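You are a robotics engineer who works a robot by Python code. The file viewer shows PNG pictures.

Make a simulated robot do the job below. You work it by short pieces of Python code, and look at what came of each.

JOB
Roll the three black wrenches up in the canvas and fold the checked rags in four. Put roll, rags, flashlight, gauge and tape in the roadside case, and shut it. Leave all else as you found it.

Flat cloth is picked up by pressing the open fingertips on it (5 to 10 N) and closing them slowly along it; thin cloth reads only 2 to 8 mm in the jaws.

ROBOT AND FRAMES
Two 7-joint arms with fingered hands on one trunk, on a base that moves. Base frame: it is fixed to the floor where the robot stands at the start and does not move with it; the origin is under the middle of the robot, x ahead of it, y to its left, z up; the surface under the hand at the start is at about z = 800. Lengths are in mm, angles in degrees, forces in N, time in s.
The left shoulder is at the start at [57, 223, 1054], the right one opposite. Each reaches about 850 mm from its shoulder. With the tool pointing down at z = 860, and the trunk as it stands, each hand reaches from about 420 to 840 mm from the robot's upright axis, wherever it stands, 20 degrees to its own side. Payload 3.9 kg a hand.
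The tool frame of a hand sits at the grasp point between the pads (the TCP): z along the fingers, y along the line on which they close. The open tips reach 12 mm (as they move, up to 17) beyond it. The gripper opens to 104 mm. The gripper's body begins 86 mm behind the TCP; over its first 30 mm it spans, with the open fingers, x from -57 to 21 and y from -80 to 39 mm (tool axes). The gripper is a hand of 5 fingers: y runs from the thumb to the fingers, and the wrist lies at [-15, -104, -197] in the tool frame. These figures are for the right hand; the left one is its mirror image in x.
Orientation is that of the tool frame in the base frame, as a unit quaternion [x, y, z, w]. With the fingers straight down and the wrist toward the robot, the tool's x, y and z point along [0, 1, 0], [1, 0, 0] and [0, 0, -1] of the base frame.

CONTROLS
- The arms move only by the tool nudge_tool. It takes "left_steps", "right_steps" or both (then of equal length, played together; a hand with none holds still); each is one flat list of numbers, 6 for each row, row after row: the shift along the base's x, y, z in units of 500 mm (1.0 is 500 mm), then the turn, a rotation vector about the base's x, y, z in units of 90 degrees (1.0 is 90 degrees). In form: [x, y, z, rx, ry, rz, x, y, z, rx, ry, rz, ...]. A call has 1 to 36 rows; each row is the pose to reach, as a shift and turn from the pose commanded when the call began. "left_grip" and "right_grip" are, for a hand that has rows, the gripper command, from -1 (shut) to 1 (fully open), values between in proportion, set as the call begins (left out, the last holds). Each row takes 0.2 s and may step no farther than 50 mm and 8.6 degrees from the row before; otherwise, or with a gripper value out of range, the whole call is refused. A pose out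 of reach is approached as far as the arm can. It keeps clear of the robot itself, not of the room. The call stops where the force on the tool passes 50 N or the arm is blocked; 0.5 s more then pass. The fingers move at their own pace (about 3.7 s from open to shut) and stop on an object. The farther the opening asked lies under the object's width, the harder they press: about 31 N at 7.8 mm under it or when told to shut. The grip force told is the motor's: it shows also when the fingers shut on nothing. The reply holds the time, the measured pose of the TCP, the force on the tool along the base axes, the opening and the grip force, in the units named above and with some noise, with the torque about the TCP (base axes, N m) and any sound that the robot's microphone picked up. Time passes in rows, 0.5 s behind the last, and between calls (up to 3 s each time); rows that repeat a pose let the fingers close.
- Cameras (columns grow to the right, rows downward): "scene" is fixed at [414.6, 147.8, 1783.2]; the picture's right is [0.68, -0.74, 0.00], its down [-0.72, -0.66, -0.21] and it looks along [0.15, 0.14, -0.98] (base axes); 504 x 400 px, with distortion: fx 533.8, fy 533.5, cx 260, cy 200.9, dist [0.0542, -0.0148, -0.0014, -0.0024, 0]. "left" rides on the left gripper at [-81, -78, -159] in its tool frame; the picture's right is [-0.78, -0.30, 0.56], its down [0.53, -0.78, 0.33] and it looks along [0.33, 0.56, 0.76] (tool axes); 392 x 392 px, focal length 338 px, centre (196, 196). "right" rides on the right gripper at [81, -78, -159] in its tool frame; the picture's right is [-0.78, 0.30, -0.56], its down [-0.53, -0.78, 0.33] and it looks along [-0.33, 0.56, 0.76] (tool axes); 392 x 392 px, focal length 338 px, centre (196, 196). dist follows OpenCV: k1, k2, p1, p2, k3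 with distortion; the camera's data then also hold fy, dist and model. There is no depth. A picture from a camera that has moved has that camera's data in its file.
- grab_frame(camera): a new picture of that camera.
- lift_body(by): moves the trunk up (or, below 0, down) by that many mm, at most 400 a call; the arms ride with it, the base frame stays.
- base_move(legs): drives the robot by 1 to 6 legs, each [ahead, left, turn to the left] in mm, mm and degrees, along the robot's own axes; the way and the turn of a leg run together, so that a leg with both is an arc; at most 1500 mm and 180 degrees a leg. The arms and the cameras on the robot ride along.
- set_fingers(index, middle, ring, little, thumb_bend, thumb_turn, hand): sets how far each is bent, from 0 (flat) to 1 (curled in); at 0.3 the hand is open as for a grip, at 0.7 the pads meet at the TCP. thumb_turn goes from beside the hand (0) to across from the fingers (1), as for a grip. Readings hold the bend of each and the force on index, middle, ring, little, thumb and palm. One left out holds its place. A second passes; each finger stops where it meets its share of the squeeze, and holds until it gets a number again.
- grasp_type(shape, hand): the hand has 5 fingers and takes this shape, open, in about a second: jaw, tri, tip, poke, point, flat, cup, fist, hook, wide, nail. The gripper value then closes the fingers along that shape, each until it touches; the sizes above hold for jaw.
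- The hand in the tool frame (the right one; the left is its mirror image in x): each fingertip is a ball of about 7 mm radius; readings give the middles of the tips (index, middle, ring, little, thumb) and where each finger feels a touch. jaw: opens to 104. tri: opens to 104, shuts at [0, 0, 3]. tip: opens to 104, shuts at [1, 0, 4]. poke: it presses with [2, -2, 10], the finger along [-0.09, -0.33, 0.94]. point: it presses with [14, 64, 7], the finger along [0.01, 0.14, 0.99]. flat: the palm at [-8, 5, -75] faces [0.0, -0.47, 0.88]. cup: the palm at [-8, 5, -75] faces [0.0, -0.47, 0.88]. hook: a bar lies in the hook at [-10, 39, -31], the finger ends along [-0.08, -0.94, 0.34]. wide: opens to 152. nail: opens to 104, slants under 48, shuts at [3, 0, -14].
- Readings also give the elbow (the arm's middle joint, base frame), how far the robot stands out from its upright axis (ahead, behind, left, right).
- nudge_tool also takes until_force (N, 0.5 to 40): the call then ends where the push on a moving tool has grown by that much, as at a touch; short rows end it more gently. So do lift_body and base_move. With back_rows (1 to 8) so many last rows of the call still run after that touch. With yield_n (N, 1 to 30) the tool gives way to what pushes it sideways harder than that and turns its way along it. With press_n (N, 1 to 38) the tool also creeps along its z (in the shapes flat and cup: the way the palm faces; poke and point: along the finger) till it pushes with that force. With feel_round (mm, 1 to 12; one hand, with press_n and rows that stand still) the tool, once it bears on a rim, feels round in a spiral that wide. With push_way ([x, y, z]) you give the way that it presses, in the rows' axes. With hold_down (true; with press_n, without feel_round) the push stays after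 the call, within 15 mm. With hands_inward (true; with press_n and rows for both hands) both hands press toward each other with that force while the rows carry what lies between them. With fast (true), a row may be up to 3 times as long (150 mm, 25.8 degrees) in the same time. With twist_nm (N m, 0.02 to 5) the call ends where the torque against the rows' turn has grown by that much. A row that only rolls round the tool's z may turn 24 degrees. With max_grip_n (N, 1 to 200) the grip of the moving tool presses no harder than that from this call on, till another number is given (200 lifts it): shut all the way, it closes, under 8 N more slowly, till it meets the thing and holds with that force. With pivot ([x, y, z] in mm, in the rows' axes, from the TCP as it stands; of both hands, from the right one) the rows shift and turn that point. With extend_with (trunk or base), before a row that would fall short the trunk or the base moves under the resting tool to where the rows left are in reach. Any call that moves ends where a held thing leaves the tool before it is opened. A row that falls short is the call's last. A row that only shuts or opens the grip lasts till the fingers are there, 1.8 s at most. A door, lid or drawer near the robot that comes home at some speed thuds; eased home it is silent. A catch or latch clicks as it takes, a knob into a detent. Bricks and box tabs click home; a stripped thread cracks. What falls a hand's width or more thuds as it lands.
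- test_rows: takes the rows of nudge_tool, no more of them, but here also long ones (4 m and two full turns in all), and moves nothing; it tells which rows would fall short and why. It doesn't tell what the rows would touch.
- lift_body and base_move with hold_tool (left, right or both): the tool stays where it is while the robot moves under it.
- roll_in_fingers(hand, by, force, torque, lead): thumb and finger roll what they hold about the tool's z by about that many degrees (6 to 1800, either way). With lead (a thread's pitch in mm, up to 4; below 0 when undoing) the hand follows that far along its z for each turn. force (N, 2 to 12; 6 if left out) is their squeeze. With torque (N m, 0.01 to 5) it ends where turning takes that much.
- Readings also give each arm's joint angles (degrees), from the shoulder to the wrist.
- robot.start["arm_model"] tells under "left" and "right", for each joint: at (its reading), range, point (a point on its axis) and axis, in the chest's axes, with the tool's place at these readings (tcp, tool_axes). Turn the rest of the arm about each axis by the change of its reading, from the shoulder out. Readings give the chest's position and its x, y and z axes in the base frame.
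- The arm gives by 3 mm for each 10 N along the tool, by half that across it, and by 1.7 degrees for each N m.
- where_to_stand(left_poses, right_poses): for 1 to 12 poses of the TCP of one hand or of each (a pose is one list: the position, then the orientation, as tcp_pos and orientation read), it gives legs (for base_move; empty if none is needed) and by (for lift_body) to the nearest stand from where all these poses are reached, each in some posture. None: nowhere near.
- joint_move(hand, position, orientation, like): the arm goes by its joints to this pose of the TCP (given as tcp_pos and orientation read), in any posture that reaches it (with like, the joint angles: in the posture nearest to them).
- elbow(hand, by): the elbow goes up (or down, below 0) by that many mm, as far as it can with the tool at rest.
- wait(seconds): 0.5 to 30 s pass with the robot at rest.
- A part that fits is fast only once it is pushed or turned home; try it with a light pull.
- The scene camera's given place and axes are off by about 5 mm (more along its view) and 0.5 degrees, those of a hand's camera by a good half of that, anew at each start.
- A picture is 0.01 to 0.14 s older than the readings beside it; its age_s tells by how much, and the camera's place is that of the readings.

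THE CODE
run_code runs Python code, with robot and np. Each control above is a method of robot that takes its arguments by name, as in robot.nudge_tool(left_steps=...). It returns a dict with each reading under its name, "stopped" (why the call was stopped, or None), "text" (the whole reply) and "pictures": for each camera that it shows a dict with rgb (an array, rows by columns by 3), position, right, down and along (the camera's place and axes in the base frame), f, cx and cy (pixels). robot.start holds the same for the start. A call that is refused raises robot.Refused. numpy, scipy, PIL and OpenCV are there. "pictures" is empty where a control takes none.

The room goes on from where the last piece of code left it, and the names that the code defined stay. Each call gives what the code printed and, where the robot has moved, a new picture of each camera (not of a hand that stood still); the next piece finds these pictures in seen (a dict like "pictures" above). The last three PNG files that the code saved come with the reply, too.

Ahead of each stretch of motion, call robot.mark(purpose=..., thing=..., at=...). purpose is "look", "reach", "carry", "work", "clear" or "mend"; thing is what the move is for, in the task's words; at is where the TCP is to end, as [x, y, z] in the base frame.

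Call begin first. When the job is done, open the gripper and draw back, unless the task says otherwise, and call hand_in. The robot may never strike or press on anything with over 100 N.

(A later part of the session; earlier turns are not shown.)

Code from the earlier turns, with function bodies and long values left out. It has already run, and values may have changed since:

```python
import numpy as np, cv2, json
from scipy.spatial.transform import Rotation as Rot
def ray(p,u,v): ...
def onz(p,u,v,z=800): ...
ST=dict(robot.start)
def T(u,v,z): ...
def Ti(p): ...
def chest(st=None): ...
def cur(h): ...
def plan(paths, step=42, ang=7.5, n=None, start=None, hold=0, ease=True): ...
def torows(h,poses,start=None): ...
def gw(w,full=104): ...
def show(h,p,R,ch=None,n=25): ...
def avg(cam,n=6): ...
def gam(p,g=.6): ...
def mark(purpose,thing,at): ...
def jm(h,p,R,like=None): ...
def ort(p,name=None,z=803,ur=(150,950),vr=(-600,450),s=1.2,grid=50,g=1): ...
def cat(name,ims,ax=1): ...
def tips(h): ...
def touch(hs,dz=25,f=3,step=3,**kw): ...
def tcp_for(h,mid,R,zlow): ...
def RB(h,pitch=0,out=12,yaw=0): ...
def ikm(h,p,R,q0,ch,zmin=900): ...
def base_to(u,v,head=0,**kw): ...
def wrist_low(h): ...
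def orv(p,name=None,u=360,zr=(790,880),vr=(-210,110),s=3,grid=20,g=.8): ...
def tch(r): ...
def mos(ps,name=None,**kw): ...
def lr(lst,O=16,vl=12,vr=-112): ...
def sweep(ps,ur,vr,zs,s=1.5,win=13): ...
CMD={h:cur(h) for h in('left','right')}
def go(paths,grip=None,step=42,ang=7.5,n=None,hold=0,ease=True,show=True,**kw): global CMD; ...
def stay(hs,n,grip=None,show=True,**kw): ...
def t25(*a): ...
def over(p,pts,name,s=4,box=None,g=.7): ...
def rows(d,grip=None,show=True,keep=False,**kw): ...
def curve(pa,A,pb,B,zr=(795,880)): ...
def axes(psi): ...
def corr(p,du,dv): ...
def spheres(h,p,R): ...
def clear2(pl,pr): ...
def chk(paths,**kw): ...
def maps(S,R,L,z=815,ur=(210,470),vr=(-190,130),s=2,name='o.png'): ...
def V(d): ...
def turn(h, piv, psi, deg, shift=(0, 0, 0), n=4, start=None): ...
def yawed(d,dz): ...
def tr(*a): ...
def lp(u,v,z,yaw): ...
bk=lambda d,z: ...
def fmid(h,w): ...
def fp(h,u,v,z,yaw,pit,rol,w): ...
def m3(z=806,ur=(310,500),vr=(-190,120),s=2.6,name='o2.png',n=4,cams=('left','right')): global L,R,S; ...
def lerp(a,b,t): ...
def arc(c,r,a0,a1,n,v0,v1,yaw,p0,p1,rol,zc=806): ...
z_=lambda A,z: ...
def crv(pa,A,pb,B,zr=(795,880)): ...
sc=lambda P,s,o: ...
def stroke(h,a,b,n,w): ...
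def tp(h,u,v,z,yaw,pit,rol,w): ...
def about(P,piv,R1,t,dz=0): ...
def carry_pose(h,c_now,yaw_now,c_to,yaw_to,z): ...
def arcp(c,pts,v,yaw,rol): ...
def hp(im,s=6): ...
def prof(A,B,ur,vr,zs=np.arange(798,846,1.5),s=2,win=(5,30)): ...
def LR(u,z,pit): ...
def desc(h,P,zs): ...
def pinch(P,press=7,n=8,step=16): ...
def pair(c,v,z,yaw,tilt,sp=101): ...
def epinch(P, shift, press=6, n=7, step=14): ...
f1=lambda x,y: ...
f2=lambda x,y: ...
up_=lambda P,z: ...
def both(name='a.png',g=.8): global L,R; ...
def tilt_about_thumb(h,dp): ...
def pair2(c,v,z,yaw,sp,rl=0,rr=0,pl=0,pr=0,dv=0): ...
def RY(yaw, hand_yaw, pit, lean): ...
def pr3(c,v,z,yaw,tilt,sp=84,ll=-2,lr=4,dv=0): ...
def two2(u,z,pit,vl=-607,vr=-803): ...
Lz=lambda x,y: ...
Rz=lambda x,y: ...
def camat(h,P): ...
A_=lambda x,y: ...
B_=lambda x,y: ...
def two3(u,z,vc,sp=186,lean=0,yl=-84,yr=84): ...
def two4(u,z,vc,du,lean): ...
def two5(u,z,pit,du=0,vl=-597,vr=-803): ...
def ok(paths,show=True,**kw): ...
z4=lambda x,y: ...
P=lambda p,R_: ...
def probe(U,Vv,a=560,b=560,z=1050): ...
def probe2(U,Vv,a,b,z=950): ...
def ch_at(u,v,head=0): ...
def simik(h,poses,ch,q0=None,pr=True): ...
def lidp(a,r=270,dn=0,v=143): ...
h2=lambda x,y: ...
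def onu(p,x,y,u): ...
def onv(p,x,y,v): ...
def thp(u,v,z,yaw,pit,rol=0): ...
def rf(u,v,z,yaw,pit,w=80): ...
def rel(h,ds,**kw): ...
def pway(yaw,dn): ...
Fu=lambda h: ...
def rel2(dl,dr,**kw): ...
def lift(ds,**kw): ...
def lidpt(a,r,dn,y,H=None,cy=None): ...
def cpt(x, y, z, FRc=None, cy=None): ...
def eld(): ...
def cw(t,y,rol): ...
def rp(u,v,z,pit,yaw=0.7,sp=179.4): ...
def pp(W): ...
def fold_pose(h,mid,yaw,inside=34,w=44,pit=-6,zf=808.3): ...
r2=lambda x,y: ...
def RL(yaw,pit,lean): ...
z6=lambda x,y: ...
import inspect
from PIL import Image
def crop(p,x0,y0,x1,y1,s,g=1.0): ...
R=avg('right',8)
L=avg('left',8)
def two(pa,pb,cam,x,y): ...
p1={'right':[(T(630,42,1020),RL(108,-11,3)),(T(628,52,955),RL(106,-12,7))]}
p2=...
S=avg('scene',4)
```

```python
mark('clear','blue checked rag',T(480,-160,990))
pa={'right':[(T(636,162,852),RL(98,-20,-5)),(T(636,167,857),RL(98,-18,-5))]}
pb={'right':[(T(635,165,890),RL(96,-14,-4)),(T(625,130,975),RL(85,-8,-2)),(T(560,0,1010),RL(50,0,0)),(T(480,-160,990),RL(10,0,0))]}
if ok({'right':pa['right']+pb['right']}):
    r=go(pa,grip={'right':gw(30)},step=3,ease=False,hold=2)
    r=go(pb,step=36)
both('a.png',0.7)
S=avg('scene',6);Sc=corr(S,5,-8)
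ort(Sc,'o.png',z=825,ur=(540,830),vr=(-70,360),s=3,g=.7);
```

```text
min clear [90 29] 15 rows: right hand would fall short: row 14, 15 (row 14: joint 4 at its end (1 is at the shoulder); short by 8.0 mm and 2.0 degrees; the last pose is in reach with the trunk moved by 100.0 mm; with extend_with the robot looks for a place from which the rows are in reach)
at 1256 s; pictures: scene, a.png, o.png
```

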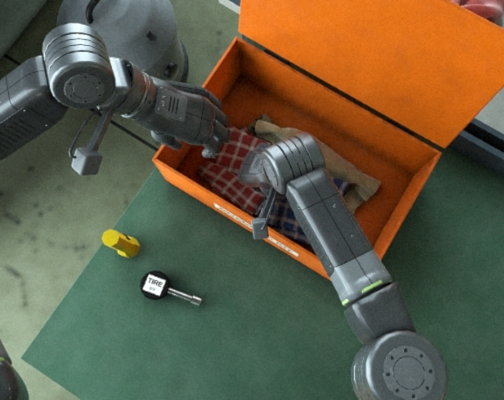

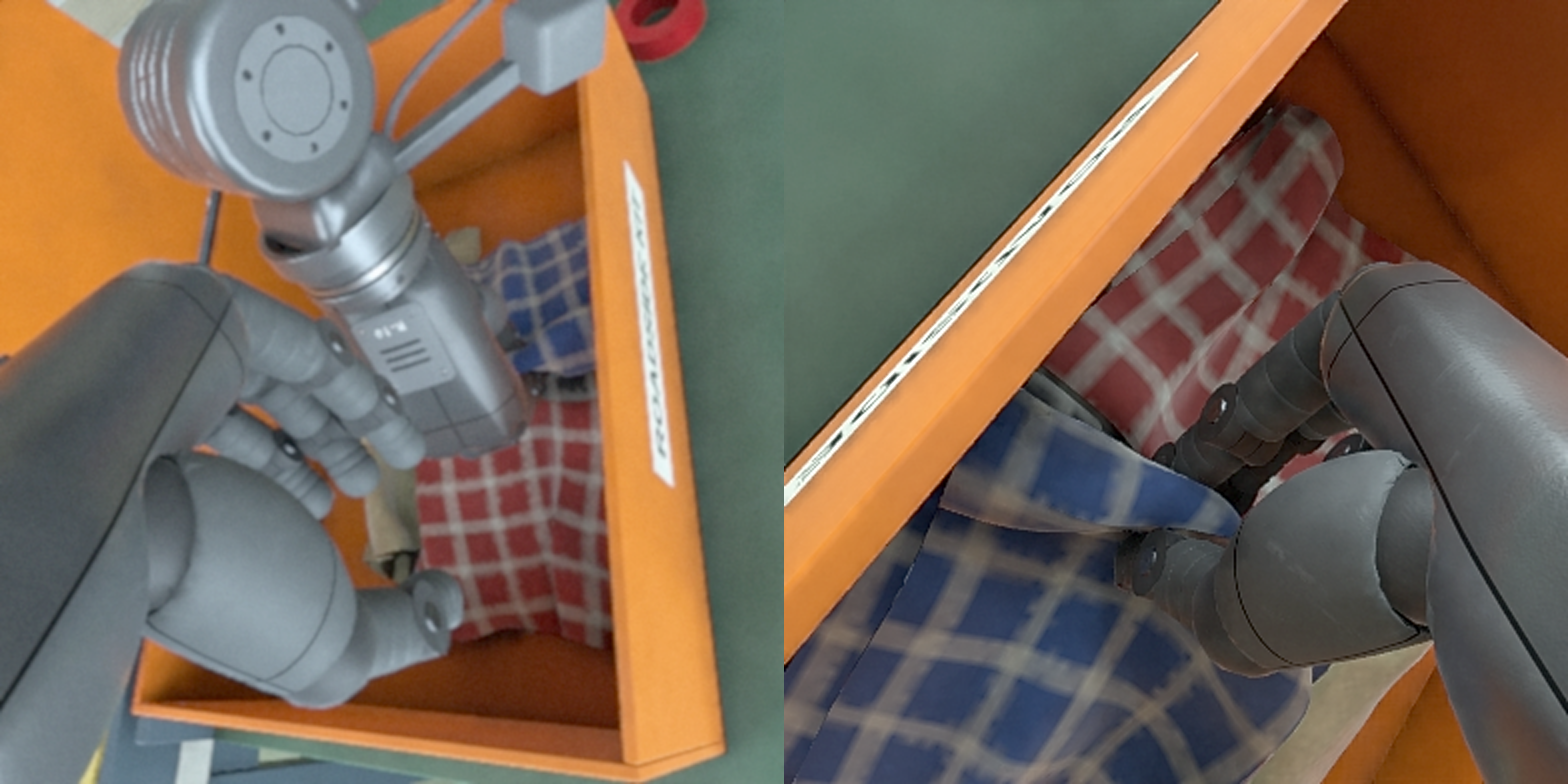

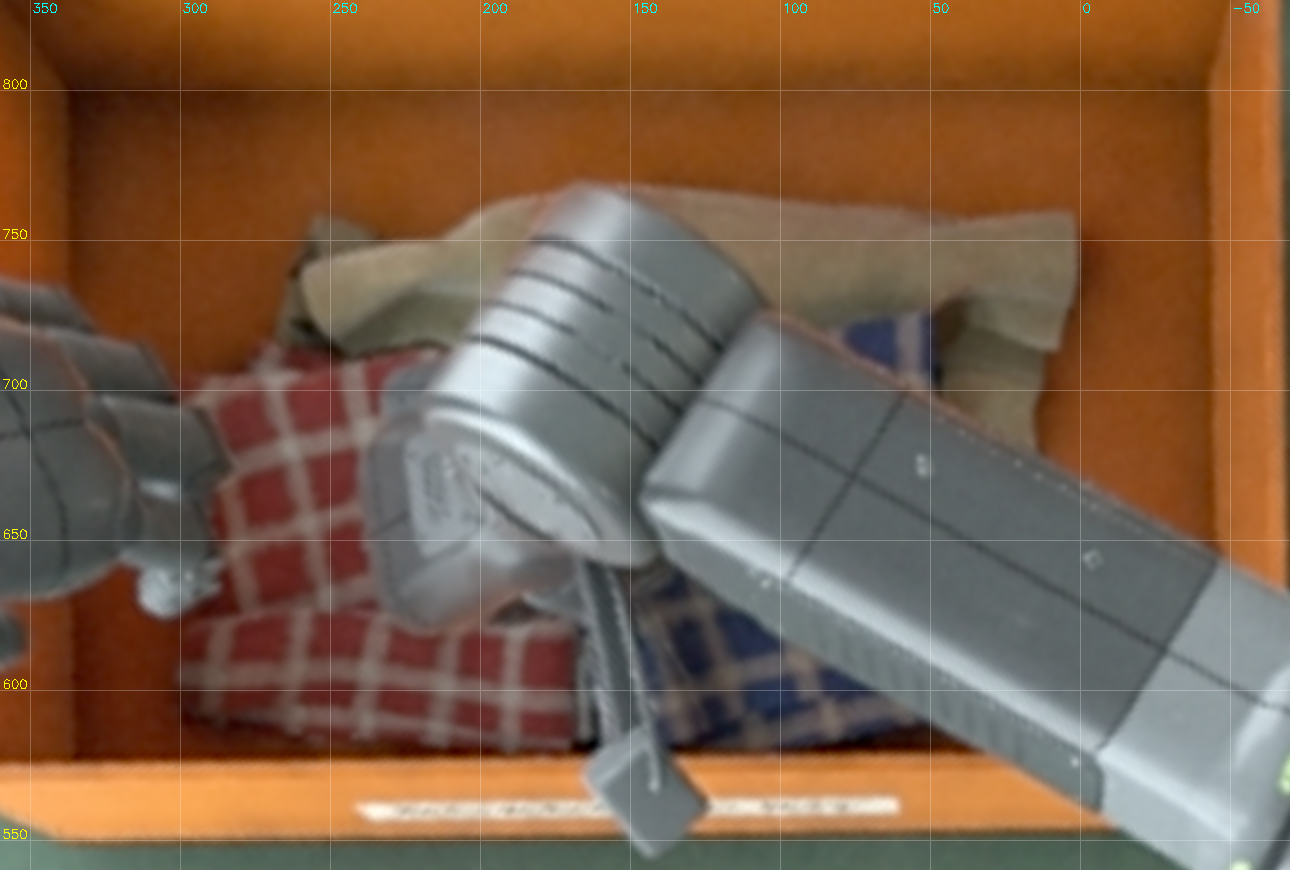

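```python
pb={'right':[(T(635,165,890),RL(96,-14,-4)),(T(628,130,975),RL(85,-8,-2)),(T(590,0,1005),RL(52,0,0)),(T(545,-165,985),RL(15,0,0))]}
mark('clear','blue checked rag',T(545,-165,985))
if ok({'right':pa['right']+pb['right']}):
    r=go(pa,grip={'right':gw(30)},step=3,ease=False,hold=2)
    r=go(pb,step=36)
both('a.png',0.7)
S=avg('scene',6);Sc=corr(S,5,-8)
ort(Sc,'o.png',z=825,ur=(540,830),vr=(-70,360),s=3,g=.7);
```

```text
min clear [90 29] 15 rows: every row is in reach
t 1257.0 stopped: None
  L uvz [ 589.1  280.3 1030. ] ypr [-65.    0.    0.1] F [-2.2, 0.0, 0.0] w 30.9 g 0.0 ff [0.1, 0.0, 0.1, 0.1, 0.0, 0.1]
  R uvz [636.4 166.5 857.7] ypr [ 97.6 -18.5  -4.8] F [0.4, 0.4, 0.4] w 30.0 g 0.0 ff [0.0, 0.0, 0.1, 0.0, 0.0, 0.0]
   ["right joints allow a turn about the tool's z of: [90.0, -10.0]", 'stops so far: 1']
t 1261.1 stopped: None
  L uvz [ 589.2  279.7 1030.6] ypr [-65.    0.    0.1] F [-1.9, 0.6, -0.2] w 30.9 g 0.1 ff [0.1, 0.0, 0.0, 0.1, 0.1, 0.0]
  R uvz [ 544.8 -164.8  984.3] ypr [15.  -0.4 -0.2] F [0.3, 0.3, 0.3] w 30.0 g 0.0 ff [0.0, 0.1, 0.0, 0.0, 0.2, 0.1]
   ["right joints allow a turn about the tool's z of: [130.0, -230.0]", 'stops so far: 1']
at 1261 s; pictures: scene, right, a.png, o.png
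```

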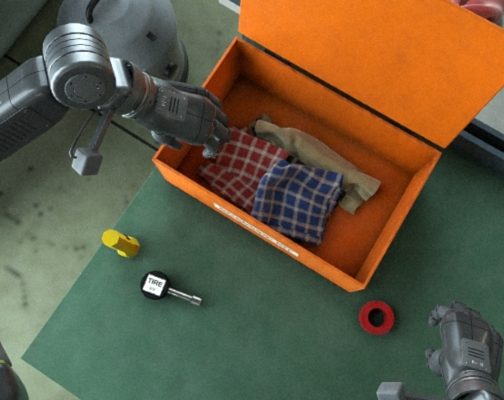

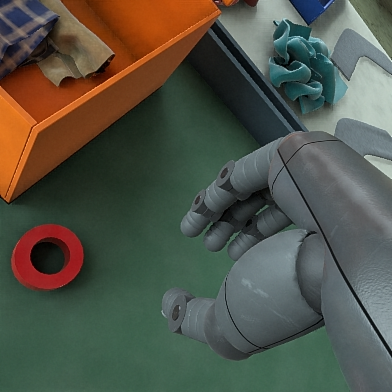

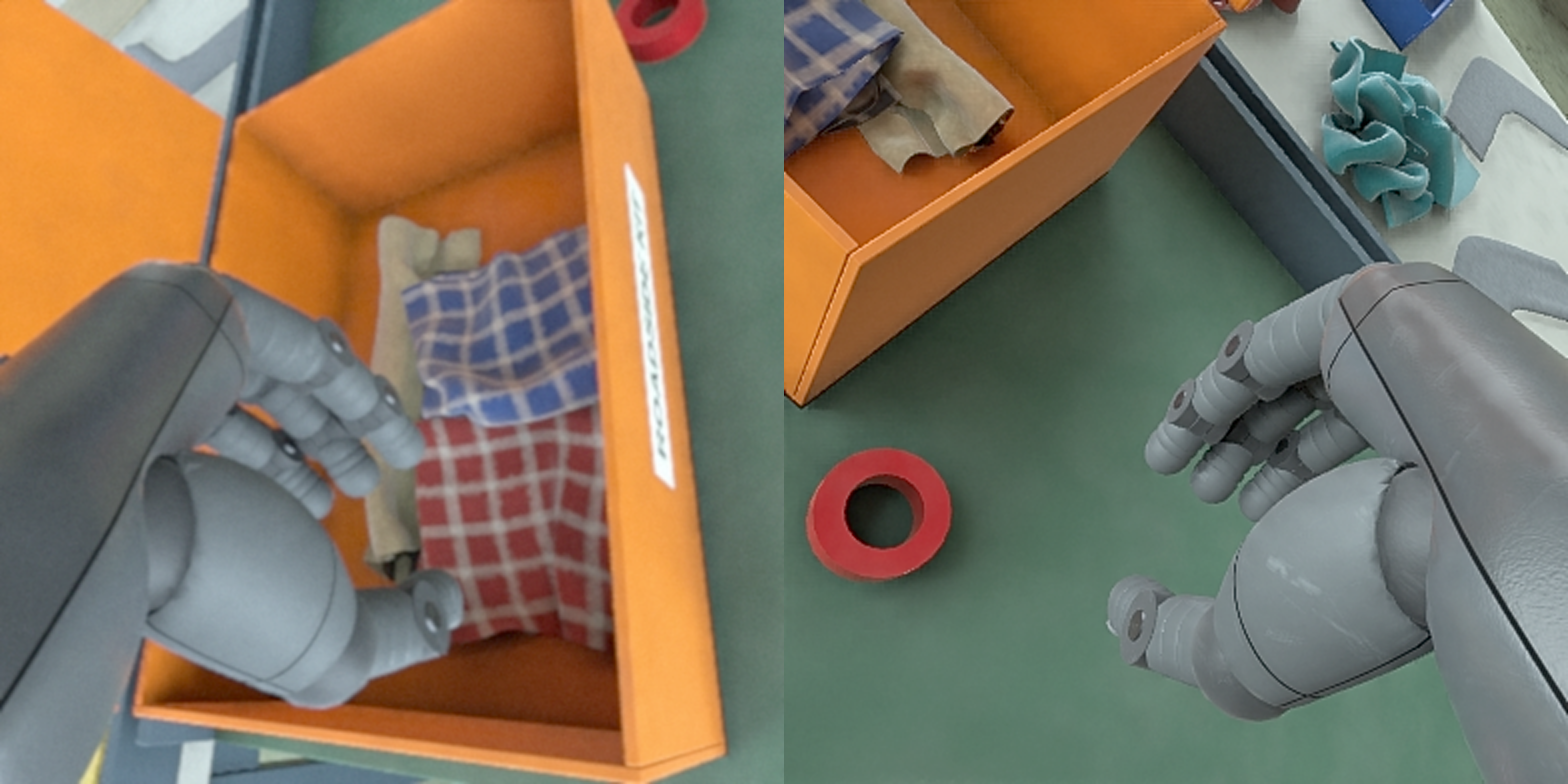

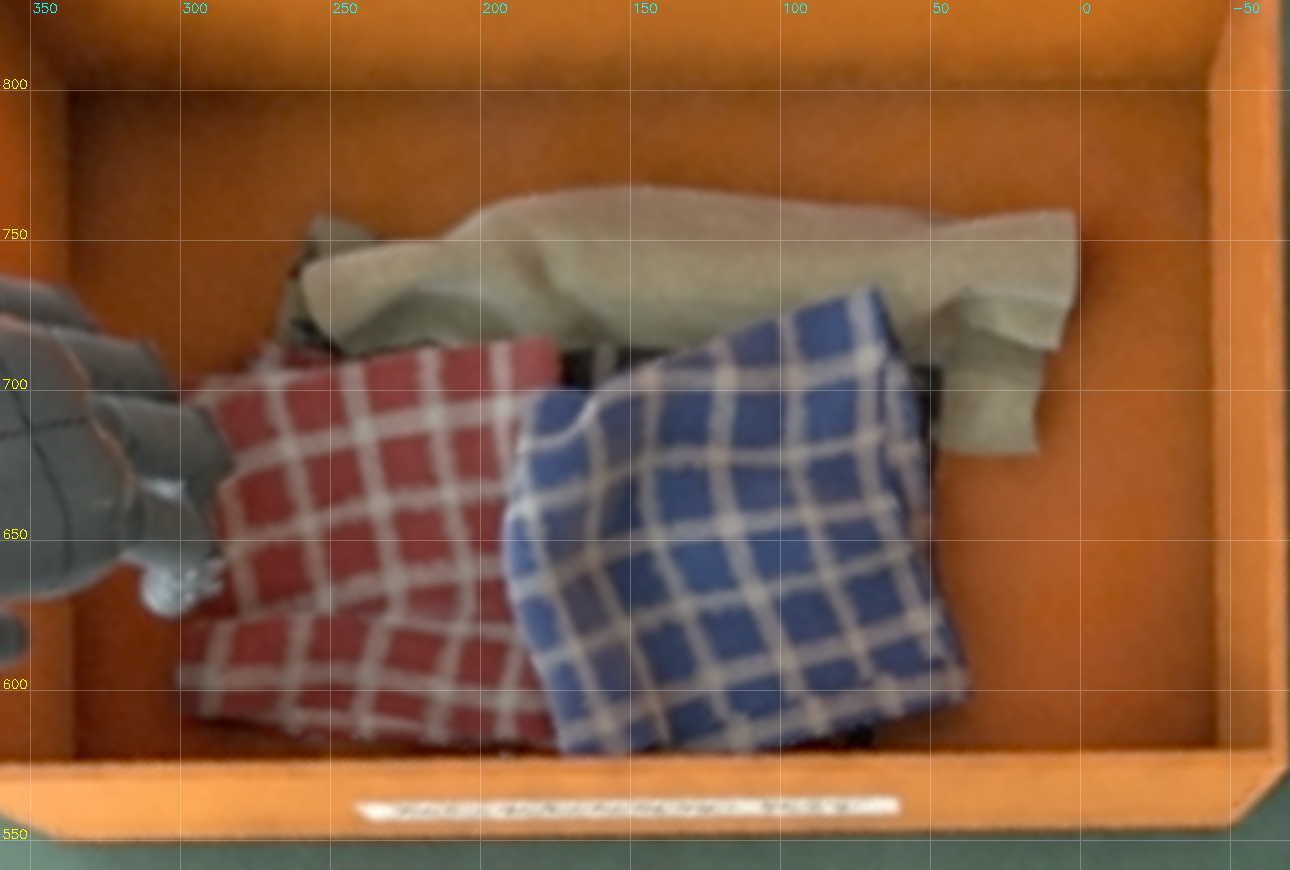

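```python
p,Rl=cur('left')
Image.fromarray(crop(S,55,60,245,190,6,.8)).save('c.png')
def side(psi,dn):
    c,s=np.cos(np.radians(psi)),np.sin(np.radians(psi));d=np.radians(dn)
    z=V([c*np.cos(d),s*np.cos(d),-np.sin(d)]);y=V([-s,c,0]);x=np.cross(y,z)
    return Rot.from_matrix(np.c_[x,y,z])
for psi in (-25,-48,-70):
    Rg=side(psi,8);zt=Ti(Rg.apply([0,0,1]))
    path=[(T(520,400,1020),side(psi,55)),(T(*(np.array([411,330,925])-75*zt*[1,1,0])),side(psi,12)),(T(411,330,905),Rg),(T(440,300,1080),side(psi,25)),(T(590,120,1060),RL(-55,5,-5)),(T(605,0,960),RL(-90,12,2)),(T(605,0,840),RL(-90,15,4))]
    print(psi);pl=plan({'left':path},step=60,ang=15)
    simik('left',pl['left'][::2],chest())
```

```text
-25
[ 592.  301. 1031.] q [ 70.  73. -53. 101. 107. -72. -30.] err 0.0 0.0 elbow [ 275.  514. 1138.] wrist [ 545.  406. 1222.] d 431
[ 594.  348. 1030.] q [ 66.  86. -56. 106. 106. -53. -10.] err 0.0 0.0 elbow [ 207.  532. 1163.] wrist [ 496.  449. 1204.] d 411
[ 582.  376. 1028.] q [ 63.  97. -60. 116.  90. -38.  28.] err 0.0 0.0 elbow [ 152.  533. 1190.] wrist [ 442.  448. 1188.] d 367
[ 560.  391. 1025.] q [ 69. 104. -69. 129.  58. -43.  82.] err 0.0 0.0 elbow [ 117.  529. 1200.] wrist [ 396.  414. 1176.] d 309
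[ 528.  399. 1021.] q [ 72. 105. -71. 140.  45. -63. 120.] err 0.0 0.0 elbow [ 110.  528. 1199.] wrist [ 366.  368. 1173.] d 257
[442. 393. 989.] q [  86.  129. -111.  142.    5.  -28.  146.] err 34.5 4.2 elbow [ -22.  474. 1183.] wrist [ 256.  414. 1078.] d 244
[347. 366. 932.] q [ 103.  145. -144.  142.  -40.  -20.  170.] err 60.9 8.3 elbow [ -86.  405. 1104.] wrist [193. 371. 991.] d 244
[421. 322. 927.] q [ 110.  145. -145.  142.  -38.  -17.  170.] err 44.0 7.5 elbow [ -76.  405. 1075.] wrist [213. 369. 993.] d 244
[ 433.  309. 1042.] q [ 112.  143. -136.  142.  -22.  -13.  158.] err 79.9 10.9 elbow [ -65.  415. 1069.] wrist [ 233.  389. 1022.] d 244
[ 461.  279. 1080.] q [ 64. 122. -80. 142. -10. -14. 168.] err 78.3 10.6 elbow [  32.  495. 1248.] wrist [ 301.  408. 1140.] d 244
[ 498.  245. 1078.] q [ 35. 117. -48. 142. -12. -15. 158.] err 41.2 5.6 elbow [ 106.  505. 1291.] wrist [ 347.  371. 1165.] d 244
[ 537.  206. 1073.] q [  4. 124. -14. 141. -15. -14. 151.] err 0.0 0.0 elbow [ 182.  479. 1351.] wrist [ 384.  321. 1190.] d 247
[ 571.  160. 1067.] q [-16. 135.  10. 128. -20.   2. 145.] err 0.0 0.0 elbow [ 261.  436. 1384.] wrist [ 465.  282. 1222.] d 312
[ 596.   94. 1051.] q [-34. 143.  31. 113. -22.  19. 133.] err 0.0 0.0 elbow [ 343.  394. 1373.] wrist [ 542.  215. 1231.] d 380
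[605.   5. 979.] q [-64. 145.  55. 100. -26.  30. 118.] err 13.1 1.2 elbow [ 427.  379. 1270.] wrist [ 600.  158. 1155.] d 436
[605.   0. 863.] q [-64. 145.  38. 105.   8.  23.  76.] err 75.2 5.4 elbow [ 427.  382. 1265.] wrist [ 573.  198. 1074.] d 417
-48
[ 592.  300. 1031.] q [ 70.  73. -53. 101. 108. -73. -30.] err 0.0 0.0 elbow [ 278.  514. 1138.] wrist [ 548.  406. 1222.] d 433
[ 589.  349. 1030.] q [ 66.  86. -55. 104. 110. -56. -12.] err 0.0 0.0 elbow [ 209.  531. 1162.] wrist [ 500.  457. 1204.] d 418
[ 571.  379. 1027.] q [ 63.  99. -60. 114. 101. -39.  20.] err 0.0 0.0 elbow [ 145.  533. 1195.] wrist [ 440.  465. 1187.] d 377
[ 539.  396. 1023.] q [ 67. 109. -69. 127.  74. -35.  70.] err 0.0 0.0 elbow [  93.  523. 1213.] wrist [ 382.  442. 1176.] d 319
[ 472.  403. 1000.] q [ 83. 126. -97. 135.  63. -18.  86.] err 0.0 0.0 elbow [  -3.  485. 1196.] wrist [ 287.  451. 1118.] d 278
[372. 395. 940.] q [  79.  134. -130.  127.   48.   30.   90.] err 0.0 0.0 elbow [ -43.  455. 1208.] wrist [167. 467. 989.] d 317
[417. 324. 914.] q [  79.  109. -145.  129.   82.   51.   56.] err 0.0 0.0 elbow [  71.  520. 1177.] wrist [208. 400. 934.] d 307
[ 431.  310. 1029.] q [  90.  134. -118.  142.   58.    5.   88.] err 24.5 3.5 elbow [ -46.  455. 1167.] wrist [ 235.  415. 1063.] d 244
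[ 459.  281. 1080.] q [ 63. 126. -77. 142.  31.   2. 124.] err 30.0 4.3 elbow [  19.  484. 1261.] wrist [ 294.  414. 1154.] d 244
[ 503.  241. 1077.] q [ 37. 117. -45. 142.  25.  -3. 117.] err 1.3 0.2 elbow [ 103.  504. 1291.] wrist [ 350.  368. 1179.] d 244
[ 548.  192. 1072.] q [ -5. 126.  -3. 132.  20.   3. 111.] err 0.0 0.0 elbow [ 212.  471. 1358.] wrist [ 433.  327. 1209.] d 295
[ 584.  135. 1063.] q [-22. 145.  15. 121.   8.  11. 113.] err 0.0 0.0 elbow [ 297.  389. 1409.] wrist [ 504.  250. 1237.] d 347
[ 602.   43. 1021.] q [-49. 145.  43. 106. -22.  24. 125.] err 0.0 0.0 elbow [ 394.  381. 1328.] wrist [ 577.  178. 1198.] d 412
[605.   0. 922.] q [-64. 145.  46. 102.  -8.  27.  94.] err 44.0 3.7 elbow [ 427.  381. 1267.] wrist [ 590.  179. 1110.] d 428
[605.   0. 840.] q [-64. 145.  36. 106.  14.  22.  69.] err 89.2 6.0 elbow [ 427.  383. 1264.] wrist [ 567.  205. 1063.] d 413
-70
[ 592.  300. 1030.] q [ 70.  72. -53. 100. 109. -74. -30.] err 0.0 0.0 elbow [ 279.  513. 1137.] wrist [ 550.  408. 1222.] d 437
[ 582.  353. 1029.] q [ 65.  86. -56. 102. 114. -58. -15.] err 0.0 0.0 elbow [ 210.  531. 1162.] wrist [ 503.  470. 1202.] d 429
[ 552.  388. 1025.] q [ 62. 101. -62. 111. 116. -41.   9.] err 0.0 0.0 elbow [ 134.  531. 1201.] wrist [ 434.  492. 1184.] d 392
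[ 502.  403. 1013.] q [ 65. 115. -77. 120. 127. -25.  17.] err 0.0 0.0 elbow [  62.  511. 1230.] wrist [ 354.  502. 1148.] d 351
[403. 407. 948.] q [ 110.  134. -125.  112.  149.  -45.  -17.] err 0.0 0.0 elbow [ -35.  453. 1091.] wrist [ 240.  548. 1009.] d 385
[411. 330. 905.] q [ 127.  144. -145.  114.  146.  -44.  -19.] err 0.0 0.0 elbow [ -35.  408. 1007.] wrist [246. 479. 918.] d 379
[ 429.  311. 1020.] q [ 107.  134. -119.  134.  140.  -29.    4.] err 0.0 0.0 elbow [ -35.  456. 1105.] wrist [ 265.  455. 1068.] d 286
[ 458.  282. 1080.] q [ 98. 121. -95. 137. 125. -30.  23.] err 0.0 0.0 elbow [  18.  498. 1153.] wrist [ 313.  431. 1162.] d 268
[ 509.  233. 1076.] q [ 99. 100. -91. 132. 111. -35.  19.] err 0.0 0.0 elbow [ 134.  533. 1165.] wrist [ 399.  388. 1194.] d 295
[ 562.  173. 1069.] q [103.  76. -91. 124.  99. -44.  13.] err 0.0 0.0 elbow [ 264.  519. 1187.] wrist [ 478.  308. 1226.] d 332
[ 595.   97. 1052.] q [103.  56. -91. 114.  99. -49.  -4.] err 0.0 0.0 elbow [ 366.  464. 1207.] wrist [ 539.  216. 1233.] d 377
[605.   5. 980.] q [ 87.  39. -85.  97. 113. -50. -36.] err 0.0 0.0 elbow [ 435.  394. 1145.] wrist [ 611.  147. 1153.] d 448
[605.   0. 862.] q [ 71.  35. -84.  86. 117. -48. -56.] err 0.0 0.0 elbow [ 431.  374. 1070.] wrist [ 630.  151. 1026.] d 488
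at 1261 s; pictures: c.png
```

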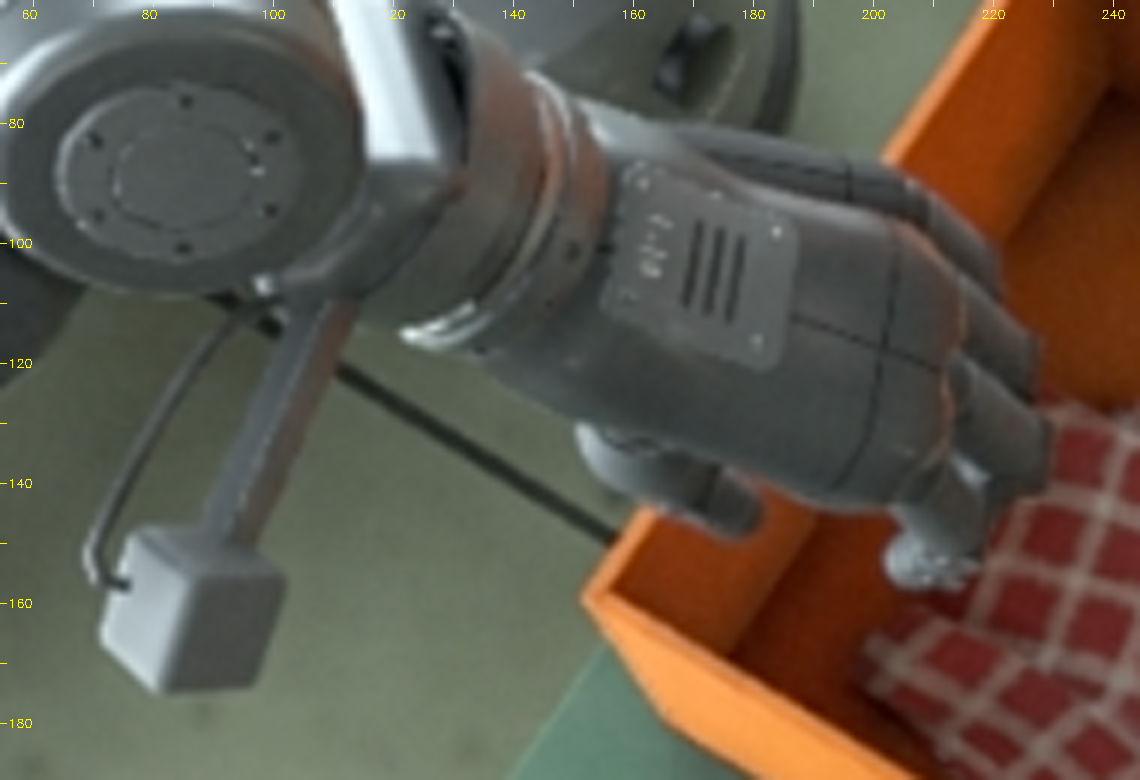

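```python
for (x,y) in [(229.5,131),(228,117),(215,112),(212,100)]:
    print((x,y),[Rl.inv().apply(onz(Sc,x,y,1030+dz)-p).round().tolist() for dz in (30,50,70,90)])
for ub in (30,55):
  ch=ch_at(ub,-15)
  for psi in (-25,-48,-70):
    Rg=side(psi,8);zt=Ti(Rg.apply([0,0,1]))
    st={'left':(p+V([ub-145.8,0,0]),Rl)}
    path=[(T(440,400,1020),side(psi,55)),(T(*(np.array([411,330,925])-75*zt*[1,1,0])),side(psi,12)),(T(411,330,905),Rg),(T(440,300,1080),side(psi,25)),(T(590,120,1060),RL(-55,5,-5)),(T(605,0,960),RL(-90,12,2)),(T(605,0,840),RL(-90,15,4))]
    print(ub,psi);pl=plan({'left':path},step=60,ang=15,start=st)
    qs=simik('left',pl['left'],ch,pr=False)
    for i in range(0,len(qs),4): simik('left',[pl['left'][i]],ch,q0=qs[i])
    simik('left',[pl['left'][-1]],ch,q0=qs[-1])
print([ (j['range']) for j in robot.start['arm_model']['left']['joints']] if 'joints' in robot.start['arm_model']['left'] else robot.start['arm_model']['left'])
```

```text
(229.5, 131) [[19.0, 58.0, -29.0], [12.0, 60.0, -49.0], [5.0, 62.0, -69.0], [-1.0, 64.0, -89.0]]
(228, 117) [[39.0, 53.0, -29.0], [32.0, 55.0, -49.0], [25.0, 57.0, -69.0], [17.0, 59.0, -89.0]]
(215, 112) [[44.0, 33.0, -29.0], [37.0, 36.0, -49.0], [29.0, 39.0, -69.0], [22.0, 41.0, -89.0]]
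(212, 100) [[62.0, 26.0, -29.0], [54.0, 29.0, -49.0], [46.0, 32.0, -69.0], [38.0, 35.0, -89.0]]
30 -25
[ 477.  301. 1031.] q [ 70.  73. -53. 101. 107. -73. -30.] err 0.0 0.0 elbow [ 160.  514. 1137.] wrist [ 430.  406. 1222.] d 433
[ 476.  379. 1028.] q [ 62.  95. -58. 114.  89. -39.  28.] err 0.0 0.0 elbow [  44.  534. 1185.] wrist [ 335.  450. 1187.] d 375
[ 444.  399. 1021.] q [ 65.  98. -64. 134.  45. -66. 120.] err 0.0 0.0 elbow [  30.  533. 1189.] wrist [ 283.  367. 1173.] d 283
[375. 346. 912.] q [ 115.  134. -145.  139.  -31.  -24.  170.] err 54.9 7.6 elbow [-147.  450. 1071.] wrist [139. 382. 998.] d 261
[ 443.  297. 1080.] q [ 106.   92. -108.  142.   18.  -62.  155.] err 40.9 2.9 elbow [  61.  534. 1166.] wrist [ 268.  314. 1151.] d 244
[ 517.  227. 1076.] q [ 118.   81. -117.  127.   41.  -30.   90.] err 0.0 0.0 elbow [ 116.  527. 1191.] wrist [ 342.  327. 1175.] d 316
[ 584.  134. 1062.] q [ 114.   49. -108.   94.  110.  -39.  -10.] err 0.0 0.0 elbow [ 267.  440. 1247.] wrist [ 501.  248. 1236.] d 458
[605.   0. 922.] q [ 84.  18. -89.  51. 133. -63. -71.] err 0.0 0.0 elbow [ 364.  291. 1124.] wrist [ 628.  147. 1089.] d 586
[605.   0. 840.] q [ 76.  14. -87.  39. 135. -64. -82.] err 0.0 0.0 elbow [ 360.  264. 1076.] wrist [ 631.  152. 1002.] d 607
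30 -48
[ 476.  299. 1031.] q [ 70.  72. -53. 100. 108. -73. -30.] err 0.0 0.0 elbow [ 162.  513. 1137.] wrist [ 432.  405. 1222.] d 434
[ 468.  381. 1027.] q [ 61.  96. -58. 112.  99. -40.  22.] err 0.0 0.0 elbow [  41.  534. 1187.] wrist [ 336.  465. 1186.] d 386
[407. 401. 991.] q [ 82. 114. -98. 129.  44. -16. 108.] err 0.0 0.0 elbow [ -65.  513. 1188.] wrist [ 218.  454. 1098.] d 308
[425. 316. 959.] q [  90.  101. -129.  130.  118.   32.   34.] err 0.0 0.0 elbow [   5.  531. 1159.] wrist [216. 391. 993.] d 304
[ 476.  265. 1079.] q [  4. 115. -18. 130. 158.  13.   2.] err 0.0 0.0 elbow [  66.  505. 1304.] wrist [ 301.  374. 1165.] d 302
[ 566.  167. 1068.] q [-42. 132.  36. 101. 145. -18. -24.] err 0.0 0.0 elbow [ 222.  443. 1319.] wrist [ 469.  296. 1223.] d 431
[605.   6. 981.] q [-64. 145.  54.  88. 162. -34. -72.] err 73.0 7.3 elbow [ 309.  381. 1270.] wrist [ 530.  198. 1171.] d 480
[605.   0. 840.] q [-64. 145.  44.  97. 162. -24. -79.] err 145.0 14.0 elbow [ 309.  383. 1267.] wrist [ 492.  199. 1110.] d 446
30 -70
[ 475.  299. 1031.] q [ 70.  72. -53. 100. 108. -74. -31.] err 0.0 0.0 elbow [ 164.  513. 1136.] wrist [ 434.  406. 1222.] d 436
[ 457.  389. 1025.] q [ 61.  96. -59. 107. 113. -43.  10.] err 0.0 0.0 elbow [  40.  534. 1188.] wrist [ 340.  493. 1184.] d 408
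[390. 403. 941.] q [ 121.  116. -139.  104.  162.  -34.  -22.] err 0.0 0.0 elbow [ -57.  508. 1094.] wrist [226. 546. 993.] d 422
[ 430.  310. 1029.] q [ 106.  107. -119.  122.  151.  -14.    3.] err 0.0 0.0 elbow [ -21.  526. 1141.] wrist [ 266.  454. 1079.] d 341
[ 513.  230. 1076.] q [100.  78. -93. 110. 114. -34.  14.] err 0.0 0.0 elbow [ 135.  523. 1179.] wrist [ 404.  384. 1196.] d 397
[ 596.   95. 1051.] q [100.  41. -91.  84. 111. -51. -25.] err 0.0 0.0 elbow [ 307.  407. 1205.] wrist [ 540.  215. 1232.] d 494
[605.   0. 862.] q [ 75.  15. -81.  43. 127. -65. -76.] err 0.0 0.0 elbow [ 358.  273. 1077.] wrist [ 630.  151. 1026.] d 600
[605.   0. 840.] q [ 73.  13. -80.  39. 127. -65. -80.] err 0.0 0.0 elbow [ 357.  263. 1066.] wrist [ 631.  152. 1002.] d 607
55 -25
[ 502.  301. 1031.] q [ 70.  73. -53. 101. 107. -72. -30.] err 0.0 0.0 elbow [ 185.  514. 1137.] wrist [ 455.  406. 1222.] d 432
[ 492.  377. 1028.] q [ 62.  97. -59. 116.  89. -38.  29.] err 0.0 0.0 elbow [  61.  534. 1190.] wrist [ 351.  448. 1187.] d 367
[ 446.  399. 1021.] q [ 68. 103. -68. 138.  45. -64. 121.] err 0.0 0.0 elbow [  30.  530. 1199.] wrist [ 284.  367. 1173.] d 264
[375. 346. 912.] q [ 117.  145. -145.  138.  -26.  -15.  159.] err 50.4 6.6 elbow [-156.  404. 1045.] wrist [141. 383. 987.] d 263
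[ 443.  297. 1080.] q [ 86.  97. -88. 142.  20. -55. 153.] err 58.3 4.9 elbow [  54.  534. 1172.] wrist [ 282.  335. 1152.] d 244
[ 517.  227. 1076.] q [ 90.  86. -86. 132.  43. -34.  86.] err 0.0 0.0 elbow [ 119.  532. 1169.] wrist [ 342.  327. 1175.] d 293
[ 584.  134. 1062.] q [ 99.  53. -87. 101.  96. -49.  -2.] err 0.0 0.0 elbow [ 286.  457. 1194.] wrist [ 501.  248. 1236.] d 433
[605.   0. 922.] q [ 78.  23. -77.  62. 119. -64. -62.] err 0.0 0.0 elbow [ 376.  315. 1096.] wrist [ 628.  147. 1089.] d 562
[605.   0. 840.] q [ 70.  19. -76.  52. 121. -62. -73.] err 0.0 0.0 elbow [ 369.  295. 1052.] wrist [ 631.  152. 1002.] d 583
55 -48
[ 501.  298. 1031.] q [ 70.  72. -53. 101. 108. -73. -30.] err 0.0 0.0 elbow [ 187.  513. 1137.] wrist [ 457.  405. 1222.] d 433
[ 480.  379. 1027.] q [ 61.  99. -59. 114. 100. -38.  22.] err 0.0 0.0 elbow [  53.  533. 1195.] wrist [ 348.  464. 1186.] d 376
[405. 401. 991.] q [  83.  120. -100.  132.   48.  -14.  101.] err 0.0 0.0 elbow [ -68.  501. 1191.] wrist [ 216.  455. 1098.] d 294
[425. 316. 959.] q [  86.  104. -128.  132.  113.   33.   36.] err 0.0 0.0 elbow [   8.  528. 1165.] wrist [216. 391. 993.] d 291
[ 476.  265. 1079.] q [ 14. 115. -28. 135. 159.  13.  -2.] err 0.0 0.0 elbow [  65.  507. 1301.] wrist [ 301.  374. 1165.] d 281
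[ 566.  167. 1068.] q [-37. 131.  30. 107. 147. -15. -24.] err 0.0 0.0 elbow [ 229.  447. 1331.] wrist [ 469.  296. 1223.] d 407
[605.   6. 981.] q [-64. 145.  54.  90. 160. -34. -71.] err 59.0 5.9 elbow [ 334.  381. 1270.] wrist [ 547.  191. 1168.] d 472
[605.   0. 840.] q [-64. 145.  44.  99. 162. -23. -78.] err 132.5 12.9 elbow [ 334.  383. 1267.] wrist [ 508.  194. 1105.] d 438
55 -70
[ 496.  299. 1031.] q [ 70.  72. -53. 101. 109. -74. -30.] err 0.0 0.0 elbow [ 185.  514. 1137.] wrist [ 455.  406. 1222.] d 433
[ 461.  388. 1025.] q [ 61. 100. -60. 110. 116. -41.   8.] err 0.0 0.0 elbow [  44.  532. 1200.] wrist [ 344.  493. 1184.] d 393
[389. 403. 941.] q [ 117.  120. -135.  106.  161.  -36.  -22.] err 0.0 0.0 elbow [ -55.  498. 1095.] wrist [226. 546. 993.] d 412
[ 430.  310. 1029.] q [ 102.  111. -116.  125.  153.  -15.   -1.] err 0.0 0.0 elbow [ -22.  519. 1144.] wrist [ 266.  454. 1079.] d 326
[ 513.  230. 1076.] q [ 82.  82. -74. 115. 110. -36.  18.] err 0.0 0.0 elbow [ 139.  528. 1164.] wrist [ 404.  384. 1196.] d 375
[ 596.   95. 1051.] q [ 92.  44. -78.  91. 100. -57. -18.] err 0.0 0.0 elbow [ 325.  419. 1170.] wrist [ 540.  215. 1232.] d 469
[605.   0. 862.] q [ 70.  20. -72.  55. 116. -64. -69.] err 0.0 0.0 elbow [ 368.  300. 1055.] wrist [ 630.  151. 1026.] d 576
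[605.   0. 840.] q [ 68.  18. -72.  52. 116. -64. -72.] err 0.0 0.0 elbow [ 366.  292. 1044.] wrist [ 631.  152. 1002.] d 583
{'at': [30.95, 110.03, 30.06, 117.8, 113.33, -92.52, 36.14], 'range': [[-66.0, 170.0], [-23.0, 147.0], [-147.0, 147.0], [2.0, 144.0], [-164.0, 164.0], [-115.0, 115.0], [-172.0, 172.0]], 'point': [[38.9, 152.0, 0.7], [38.9, 221.5, 0.8], [21.5, 313.8, 29.8], [-9.0, 525.6, 114.5], [43.2, 483.5, 186.9], [151.0, 362.0, 313.1], [190.9, 362.1, 275.2]], 'axis': [[0.0002, -1.0, -0.0015], [0.8571, -0.0005, 0.5151], [0.1767, -0.939, -0.295], [0.8481, 0.2974, -0.4385], [-0.5242, 0.5907, -0.6134], [-0.4063, -0.8065, -0.4295], [-0.7247, -0.0019, 0.6891]], 'slides': [False, False, False, False, False, False, False], 'tcp': [286.4, 347.5, 135.6], 'tool_axes': [[-0.0002, 1.0, 0.0026], [0.9864, -0.0003, 0.1641], [0.1641, 0.0026, -0.9864]]}
at 1261 s; pictures: none, as the robot has not moved
```

```python
def side2(psi,dn,up=True):
    c,s=np.cos(np.radians(psi)),np.sin(np.radians(psi));d=np.radians(dn)
    z=V([c*np.cos(d),s*np.cos(d),-np.sin(d)]);y=V([-s,c,0])*(1 if up else -1);x=np.cross(y,z)
    return Rot.from_matrix(np.c_[x,y,z])
def tst(h,path,step=75,ang=16):
    pl=plan({h:path},step=step,ang=ang,ease=False)[h]
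    if len(pl)>36: print('too long',len(pl))
    return len(pl),robot.test_rows(**{h+'_steps':torows(h,pl[:36])})['text'].split('\n')[0][:230],pl
CMD['left']=cur('left')
for upp,psi,dn in [(True,-70,8),(True,-90,8),(True,-115,8),(False,-25,15),(False,-48,15),(False,-70,15),(False,0,15)]:
    Rg=side2(psi,dn,upp);zt=np.array([np.cos(np.radians(psi)),np.sin(np.radians(psi)),0])
    fin=[(T(605,0,960),RL(-90,12,2)),(T(605,0,840),RL(-90,15,4))] if upp else [(T(670,0,960),RL(-90,5,6)),(T(670,0,840),RL(-90,10,6))]
    path=[(T(500,420,1020),side2(psi,55,upp)),(T(*(np.array([411,330,925])-75*zt)),side2(psi,dn+4,upp)),(T(411,330,905),Rg),(T(470,290,1080),side2(psi,dn+20,upp)),(T(590,120,1060),RL(-65 if upp else -100,5,-5))]+fin
    n,t,pl=tst('left',path);print(upp,psi,dn,n,t)
    qs=simik('left',pl,chest(),pr=False)
    i=int(np.argmin([np.linalg.norm(a[0]-T(411,330,905)) for a in pl]));print('  grasp row',i+1);simik('left',[pl[i]],chest(),q0=qs[i]);simik('left',[pl[-1]],chest(),q0=qs[-1])
```

```text
True -70 8 23 every row is in reach
  grasp row 10
[421. 321. 916.] q [ 122.  138. -145.  118.  153.  -36.  -24.] err 0.0 0.0 elbow [ -28.  436. 1040.] wrist [256. 470. 939.] d 361
[605.   0. 840.] q [ 61.  32. -73.  84. 108. -54. -56.] err 0.0 0.0 elbow [ 417.  365. 1027.] wrist [ 631.  152. 1002.] d 496
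True -90 8 21 every row is in reach
  grasp row 9
[421. 318. 928.] q [ 135.  132. -145.  108.  142.  -59.  -13.] err 0.0 0.0 elbow [  25.  459. 1016.] wrist [316. 514. 956.] d 403
[605.   0. 840.] q [  80.   33. -101.   84.  134.  -39.  -68.] err 0.0 0.0 elbow [ 445.  368. 1103.] wrist [ 631.  152. 1002.] d 496
True -115 8 19 every row is in reach
  grasp row 7
[419. 352. 909.] q [ 120.  106. -145.   94.  162.  -75.  -31.] err 37.7 6.5 elbow [ 109.  525. 1119.] wrist [374. 568. 979.] d 459
[605.   0. 840.] q [  81.   33. -103.   84.  137.  -38.  -69.] err 0.0 0.0 elbow [ 447.  367. 1110.] wrist [ 631.  152. 1002.] d 496
False -25 15 18 every row is in reach
  grasp row 8
[421. 324. 911.] q [ 134.  139. -138.  116.  131.  -73. -166.] err 0.0 0.0 elbow [  2. 433. 999.] wrist [298. 497. 984.] d 369
[670.   0. 840.] q [  88.   20. -114.   61.  152.  -49.  -78.] err 0.0 0.0 elbow [ 480.  301. 1136.] wrist [ 703.  137. 1014.] d 562
False -48 15 20 every row is in reach
  grasp row 9
[410. 330. 905.] q [ -23.   41.   36.  100.  127. -105. -166.] err 0.0 0.0 elbow [ 81. 430. 945.] wrist [363. 539. 971.] d 434
[670.   0. 840.] q [-64. 145.  43. 101. 162. -24. -78.] err 120.7 10.4 elbow [ 427.  381. 1266.] wrist [ 595.  193. 1098.] d 434
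False -70 15 21 left hand would fall short: row 8, 9, 10 (row 8: joint 6, 7 at its end (1 is at the shoulder); short by 70.0 mm and 14.0 degrees; another posture of the arm reaches the last pose; with extend_with the robot looks for a place from 
  grasp row 10
[424. 319. 924.] q [  -7.   57.   14.   93.  133. -113. -170.] err 2.0 0.4 elbow [159. 483. 993.] wrist [ 459.  523. 1004.] d 462
[670.   0. 840.] q [ 59.  17. -53.  61.  93. -74. -60.] err 0.0 0.0 elbow [ 439.  285. 1004.] wrist [ 703.  137. 1014.] d 562
False 0 15 17 every row is in reach
  grasp row 7
[413. 330. 905.] q [ 118.  145. -139.  130.  134.  -40. -170.] err 5.2 1.2 elbow [ -61.  406. 1044.] wrist [234. 434. 979.] d 304
[670.   0. 840.] q [ 76.  23. -89.  61. 125. -57. -66.] err 0.0 0.0 elbow [ 465.  312. 1081.] wrist [ 703.  137. 1014.] d 562
at 1261 s; pictures: scene
```

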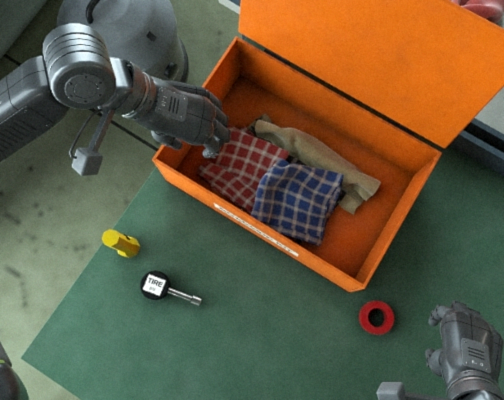

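```python
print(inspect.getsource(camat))
Rold=camat('right',T(629.5,34.7,1084.5),RL(112,-10,-4)) if len(inspect.signature(camat).parameters)>=3 else None
for px in [(216,60),(225,70),(330,2),(230,0),(390,30),(170,0)]:
    print(px,[Ti(onz(Rold,*px,z)).round().tolist() for z in (0,900)])
for px in [(0,55),(45,0),(0,150),(0,250),(0,330),(100,0)]:
    print('S',px,[Ti(onz(Sc,*px,z)).round().tolist() for z in (0,900,1100)])
print({k:v for k,v in ST.items() if 'out' in k})
```

```text
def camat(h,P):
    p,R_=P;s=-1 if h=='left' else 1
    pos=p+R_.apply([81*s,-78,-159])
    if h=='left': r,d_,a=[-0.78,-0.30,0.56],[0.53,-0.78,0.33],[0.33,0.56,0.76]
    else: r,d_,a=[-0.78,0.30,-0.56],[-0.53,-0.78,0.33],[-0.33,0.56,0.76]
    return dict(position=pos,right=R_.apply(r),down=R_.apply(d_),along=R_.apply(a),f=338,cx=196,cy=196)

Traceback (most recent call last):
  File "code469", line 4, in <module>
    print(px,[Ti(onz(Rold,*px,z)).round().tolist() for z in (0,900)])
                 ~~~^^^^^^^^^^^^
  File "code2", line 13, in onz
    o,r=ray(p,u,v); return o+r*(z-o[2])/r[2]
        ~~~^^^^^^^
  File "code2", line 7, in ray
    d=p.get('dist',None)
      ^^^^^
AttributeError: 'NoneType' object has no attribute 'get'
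at 1261 s; pictures: none, as the robot has not moved
```

```python
Rold=camat('right',(T(629.5,34.7,1084.5),RL(112,-10,-4)))
for px in [(216,60),(225,70),(330,2),(230,0),(390,30),(170,0)]:
    print(px,[Ti(onz(Rold,*px,z)).round().tolist() for z in (0,900)])
for px in [(0,55),(45,0),(0,150),(0,250),(0,330),(100,0)]:
    print('S',px,[Ti(onz(Sc,*px,z)).round().tolist() for z in (0,900,1100)])
print({k:v for k,v in ST.items() if 'out' in k})
```

```text
(216, 60) [[415.0, 1262.0, 0.0], [520.0, 324.0, 900.0]]
(225, 70) [[478.0, 1282.0, 0.0], [538.0, 329.0, 900.0]]
(330, 2) [[459.0, 2485.0, -0.0], [532.0, 667.0, 900.0]]
(230, 0) [[189.0, 1575.0, 0.0], [457.0, 412.0, 900.0]]
(390, 30) [[884.0, 3141.0, 0.0], [652.0, 850.0, 900.0]]
(170, 0) [[83.0, 1199.0, 0.0], [427.0, 306.0, 900.0]]
S (0, 55) [[710.0, 1326.0, 0.0], [574.0, 689.0, 900.0], [543.0, 547.0, 1100.0]]
S (45, 0) [[970.0, 1322.0, -0.0], [702.0, 687.0, 900.0], [643.0, 546.0, 1100.0]]
S (0, 150) [[430.0, 1112.0, -0.0], [435.0, 583.0, 900.0], [436.0, 465.0, 1100.0]]
S (0, 250) [[157.0, 900.0, 0.0], [300.0, 477.0, 900.0], [331.0, 384.0, 1100.0]]
S (0, 330) [[-45.0, 740.0, 0.0], [199.0, 398.0, 900.0], [254.0, 322.0, 1100.0]]
S (100, 0) [[1078.0, 1157.0, 0.0], [756.0, 605.0, 900.0], [684.0, 482.0, 1100.0]]
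{'stands out': [510.0, 380.0, 600.0, 540.0], "right joints allow a turn about the tool's z of": [130.0, -230.0], "left joints allow a turn about the tool's z of": [140.0, -200.0], 'left hand out of reach, approached as far as the arm can': 'row 5 (row 5: the arm is stretched; short by 6.0 mm and 0.0 degrees)', 'right hand out of reach, approached as far as the arm can': 'row 2 (row 2: joint 4 at its end (1 is at the shoulder); short by 11.0 mm and 2.0 degrees)'}
at 1261 s; pictures: none, as the robot has not moved
```

```python
PSI=-72;zt=np.array([np.cos(np.radians(PSI)),np.sin(np.radians(PSI)),0]);FL=np.array([411,330,908.])
path=[(T(505,415,1022),side2(PSI,55)),(T(420,425,962),side2(PSI,24)),(T(*(FL-62*zt+[0,0,8])),side2(PSI,8))]
n,t,_=tst('left',path+[(T(*FL),side2(PSI,8))]);print(n,t)
if ok({'left':path},step=32,ang=7):
    mark('reach','flashlight',T(*FL))
    r=go({'left':path},grip={'left':gw(58)},step=32,ang=7);eld()
L=avg('left',5);S=avg('scene',4);Sc=corr(S,5,-8)
Image.fromarray(crop(L,0,0,392,392,2.5 if False else 2,.9)).save('a.png')
Image.fromarray(crop(S,0,140,220,340,5,.8)).save('s.png')
```

```text
10 every row is in reach
min clear [359 381] 21 rows: every row is in reach
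t 1266.3 stopped: None
  L uvz [391.7 389.1 915.6] ypr [ 19.2  -1.1 -82. ] F [-2.4, 3.5, -1.3] w 56.7 g 0.1 ff [0.1, 0.1, 0.1, 0.1, 0.1, 0.1]
  R uvz [ 542.9 -164.7  984.9] ypr [15.  -0.3 -0.2] F [0.3, 0.2, 0.2] w 30.0 g 0.0 ff [0.1, 0.0, 0.0, 0.0, 0.1, 0.0]
   ["left joints allow a turn about the tool's z of: [90.0, -180.0]", 'stops so far: 1']
left elbow [ -30.  428. 1028.] to flashlight 455 [123.9, 140.1, -137.8, 104.7, 153.4, -54.5, -21.2]
at 1266 s; pictures: scene, left, a.png, s.png
```

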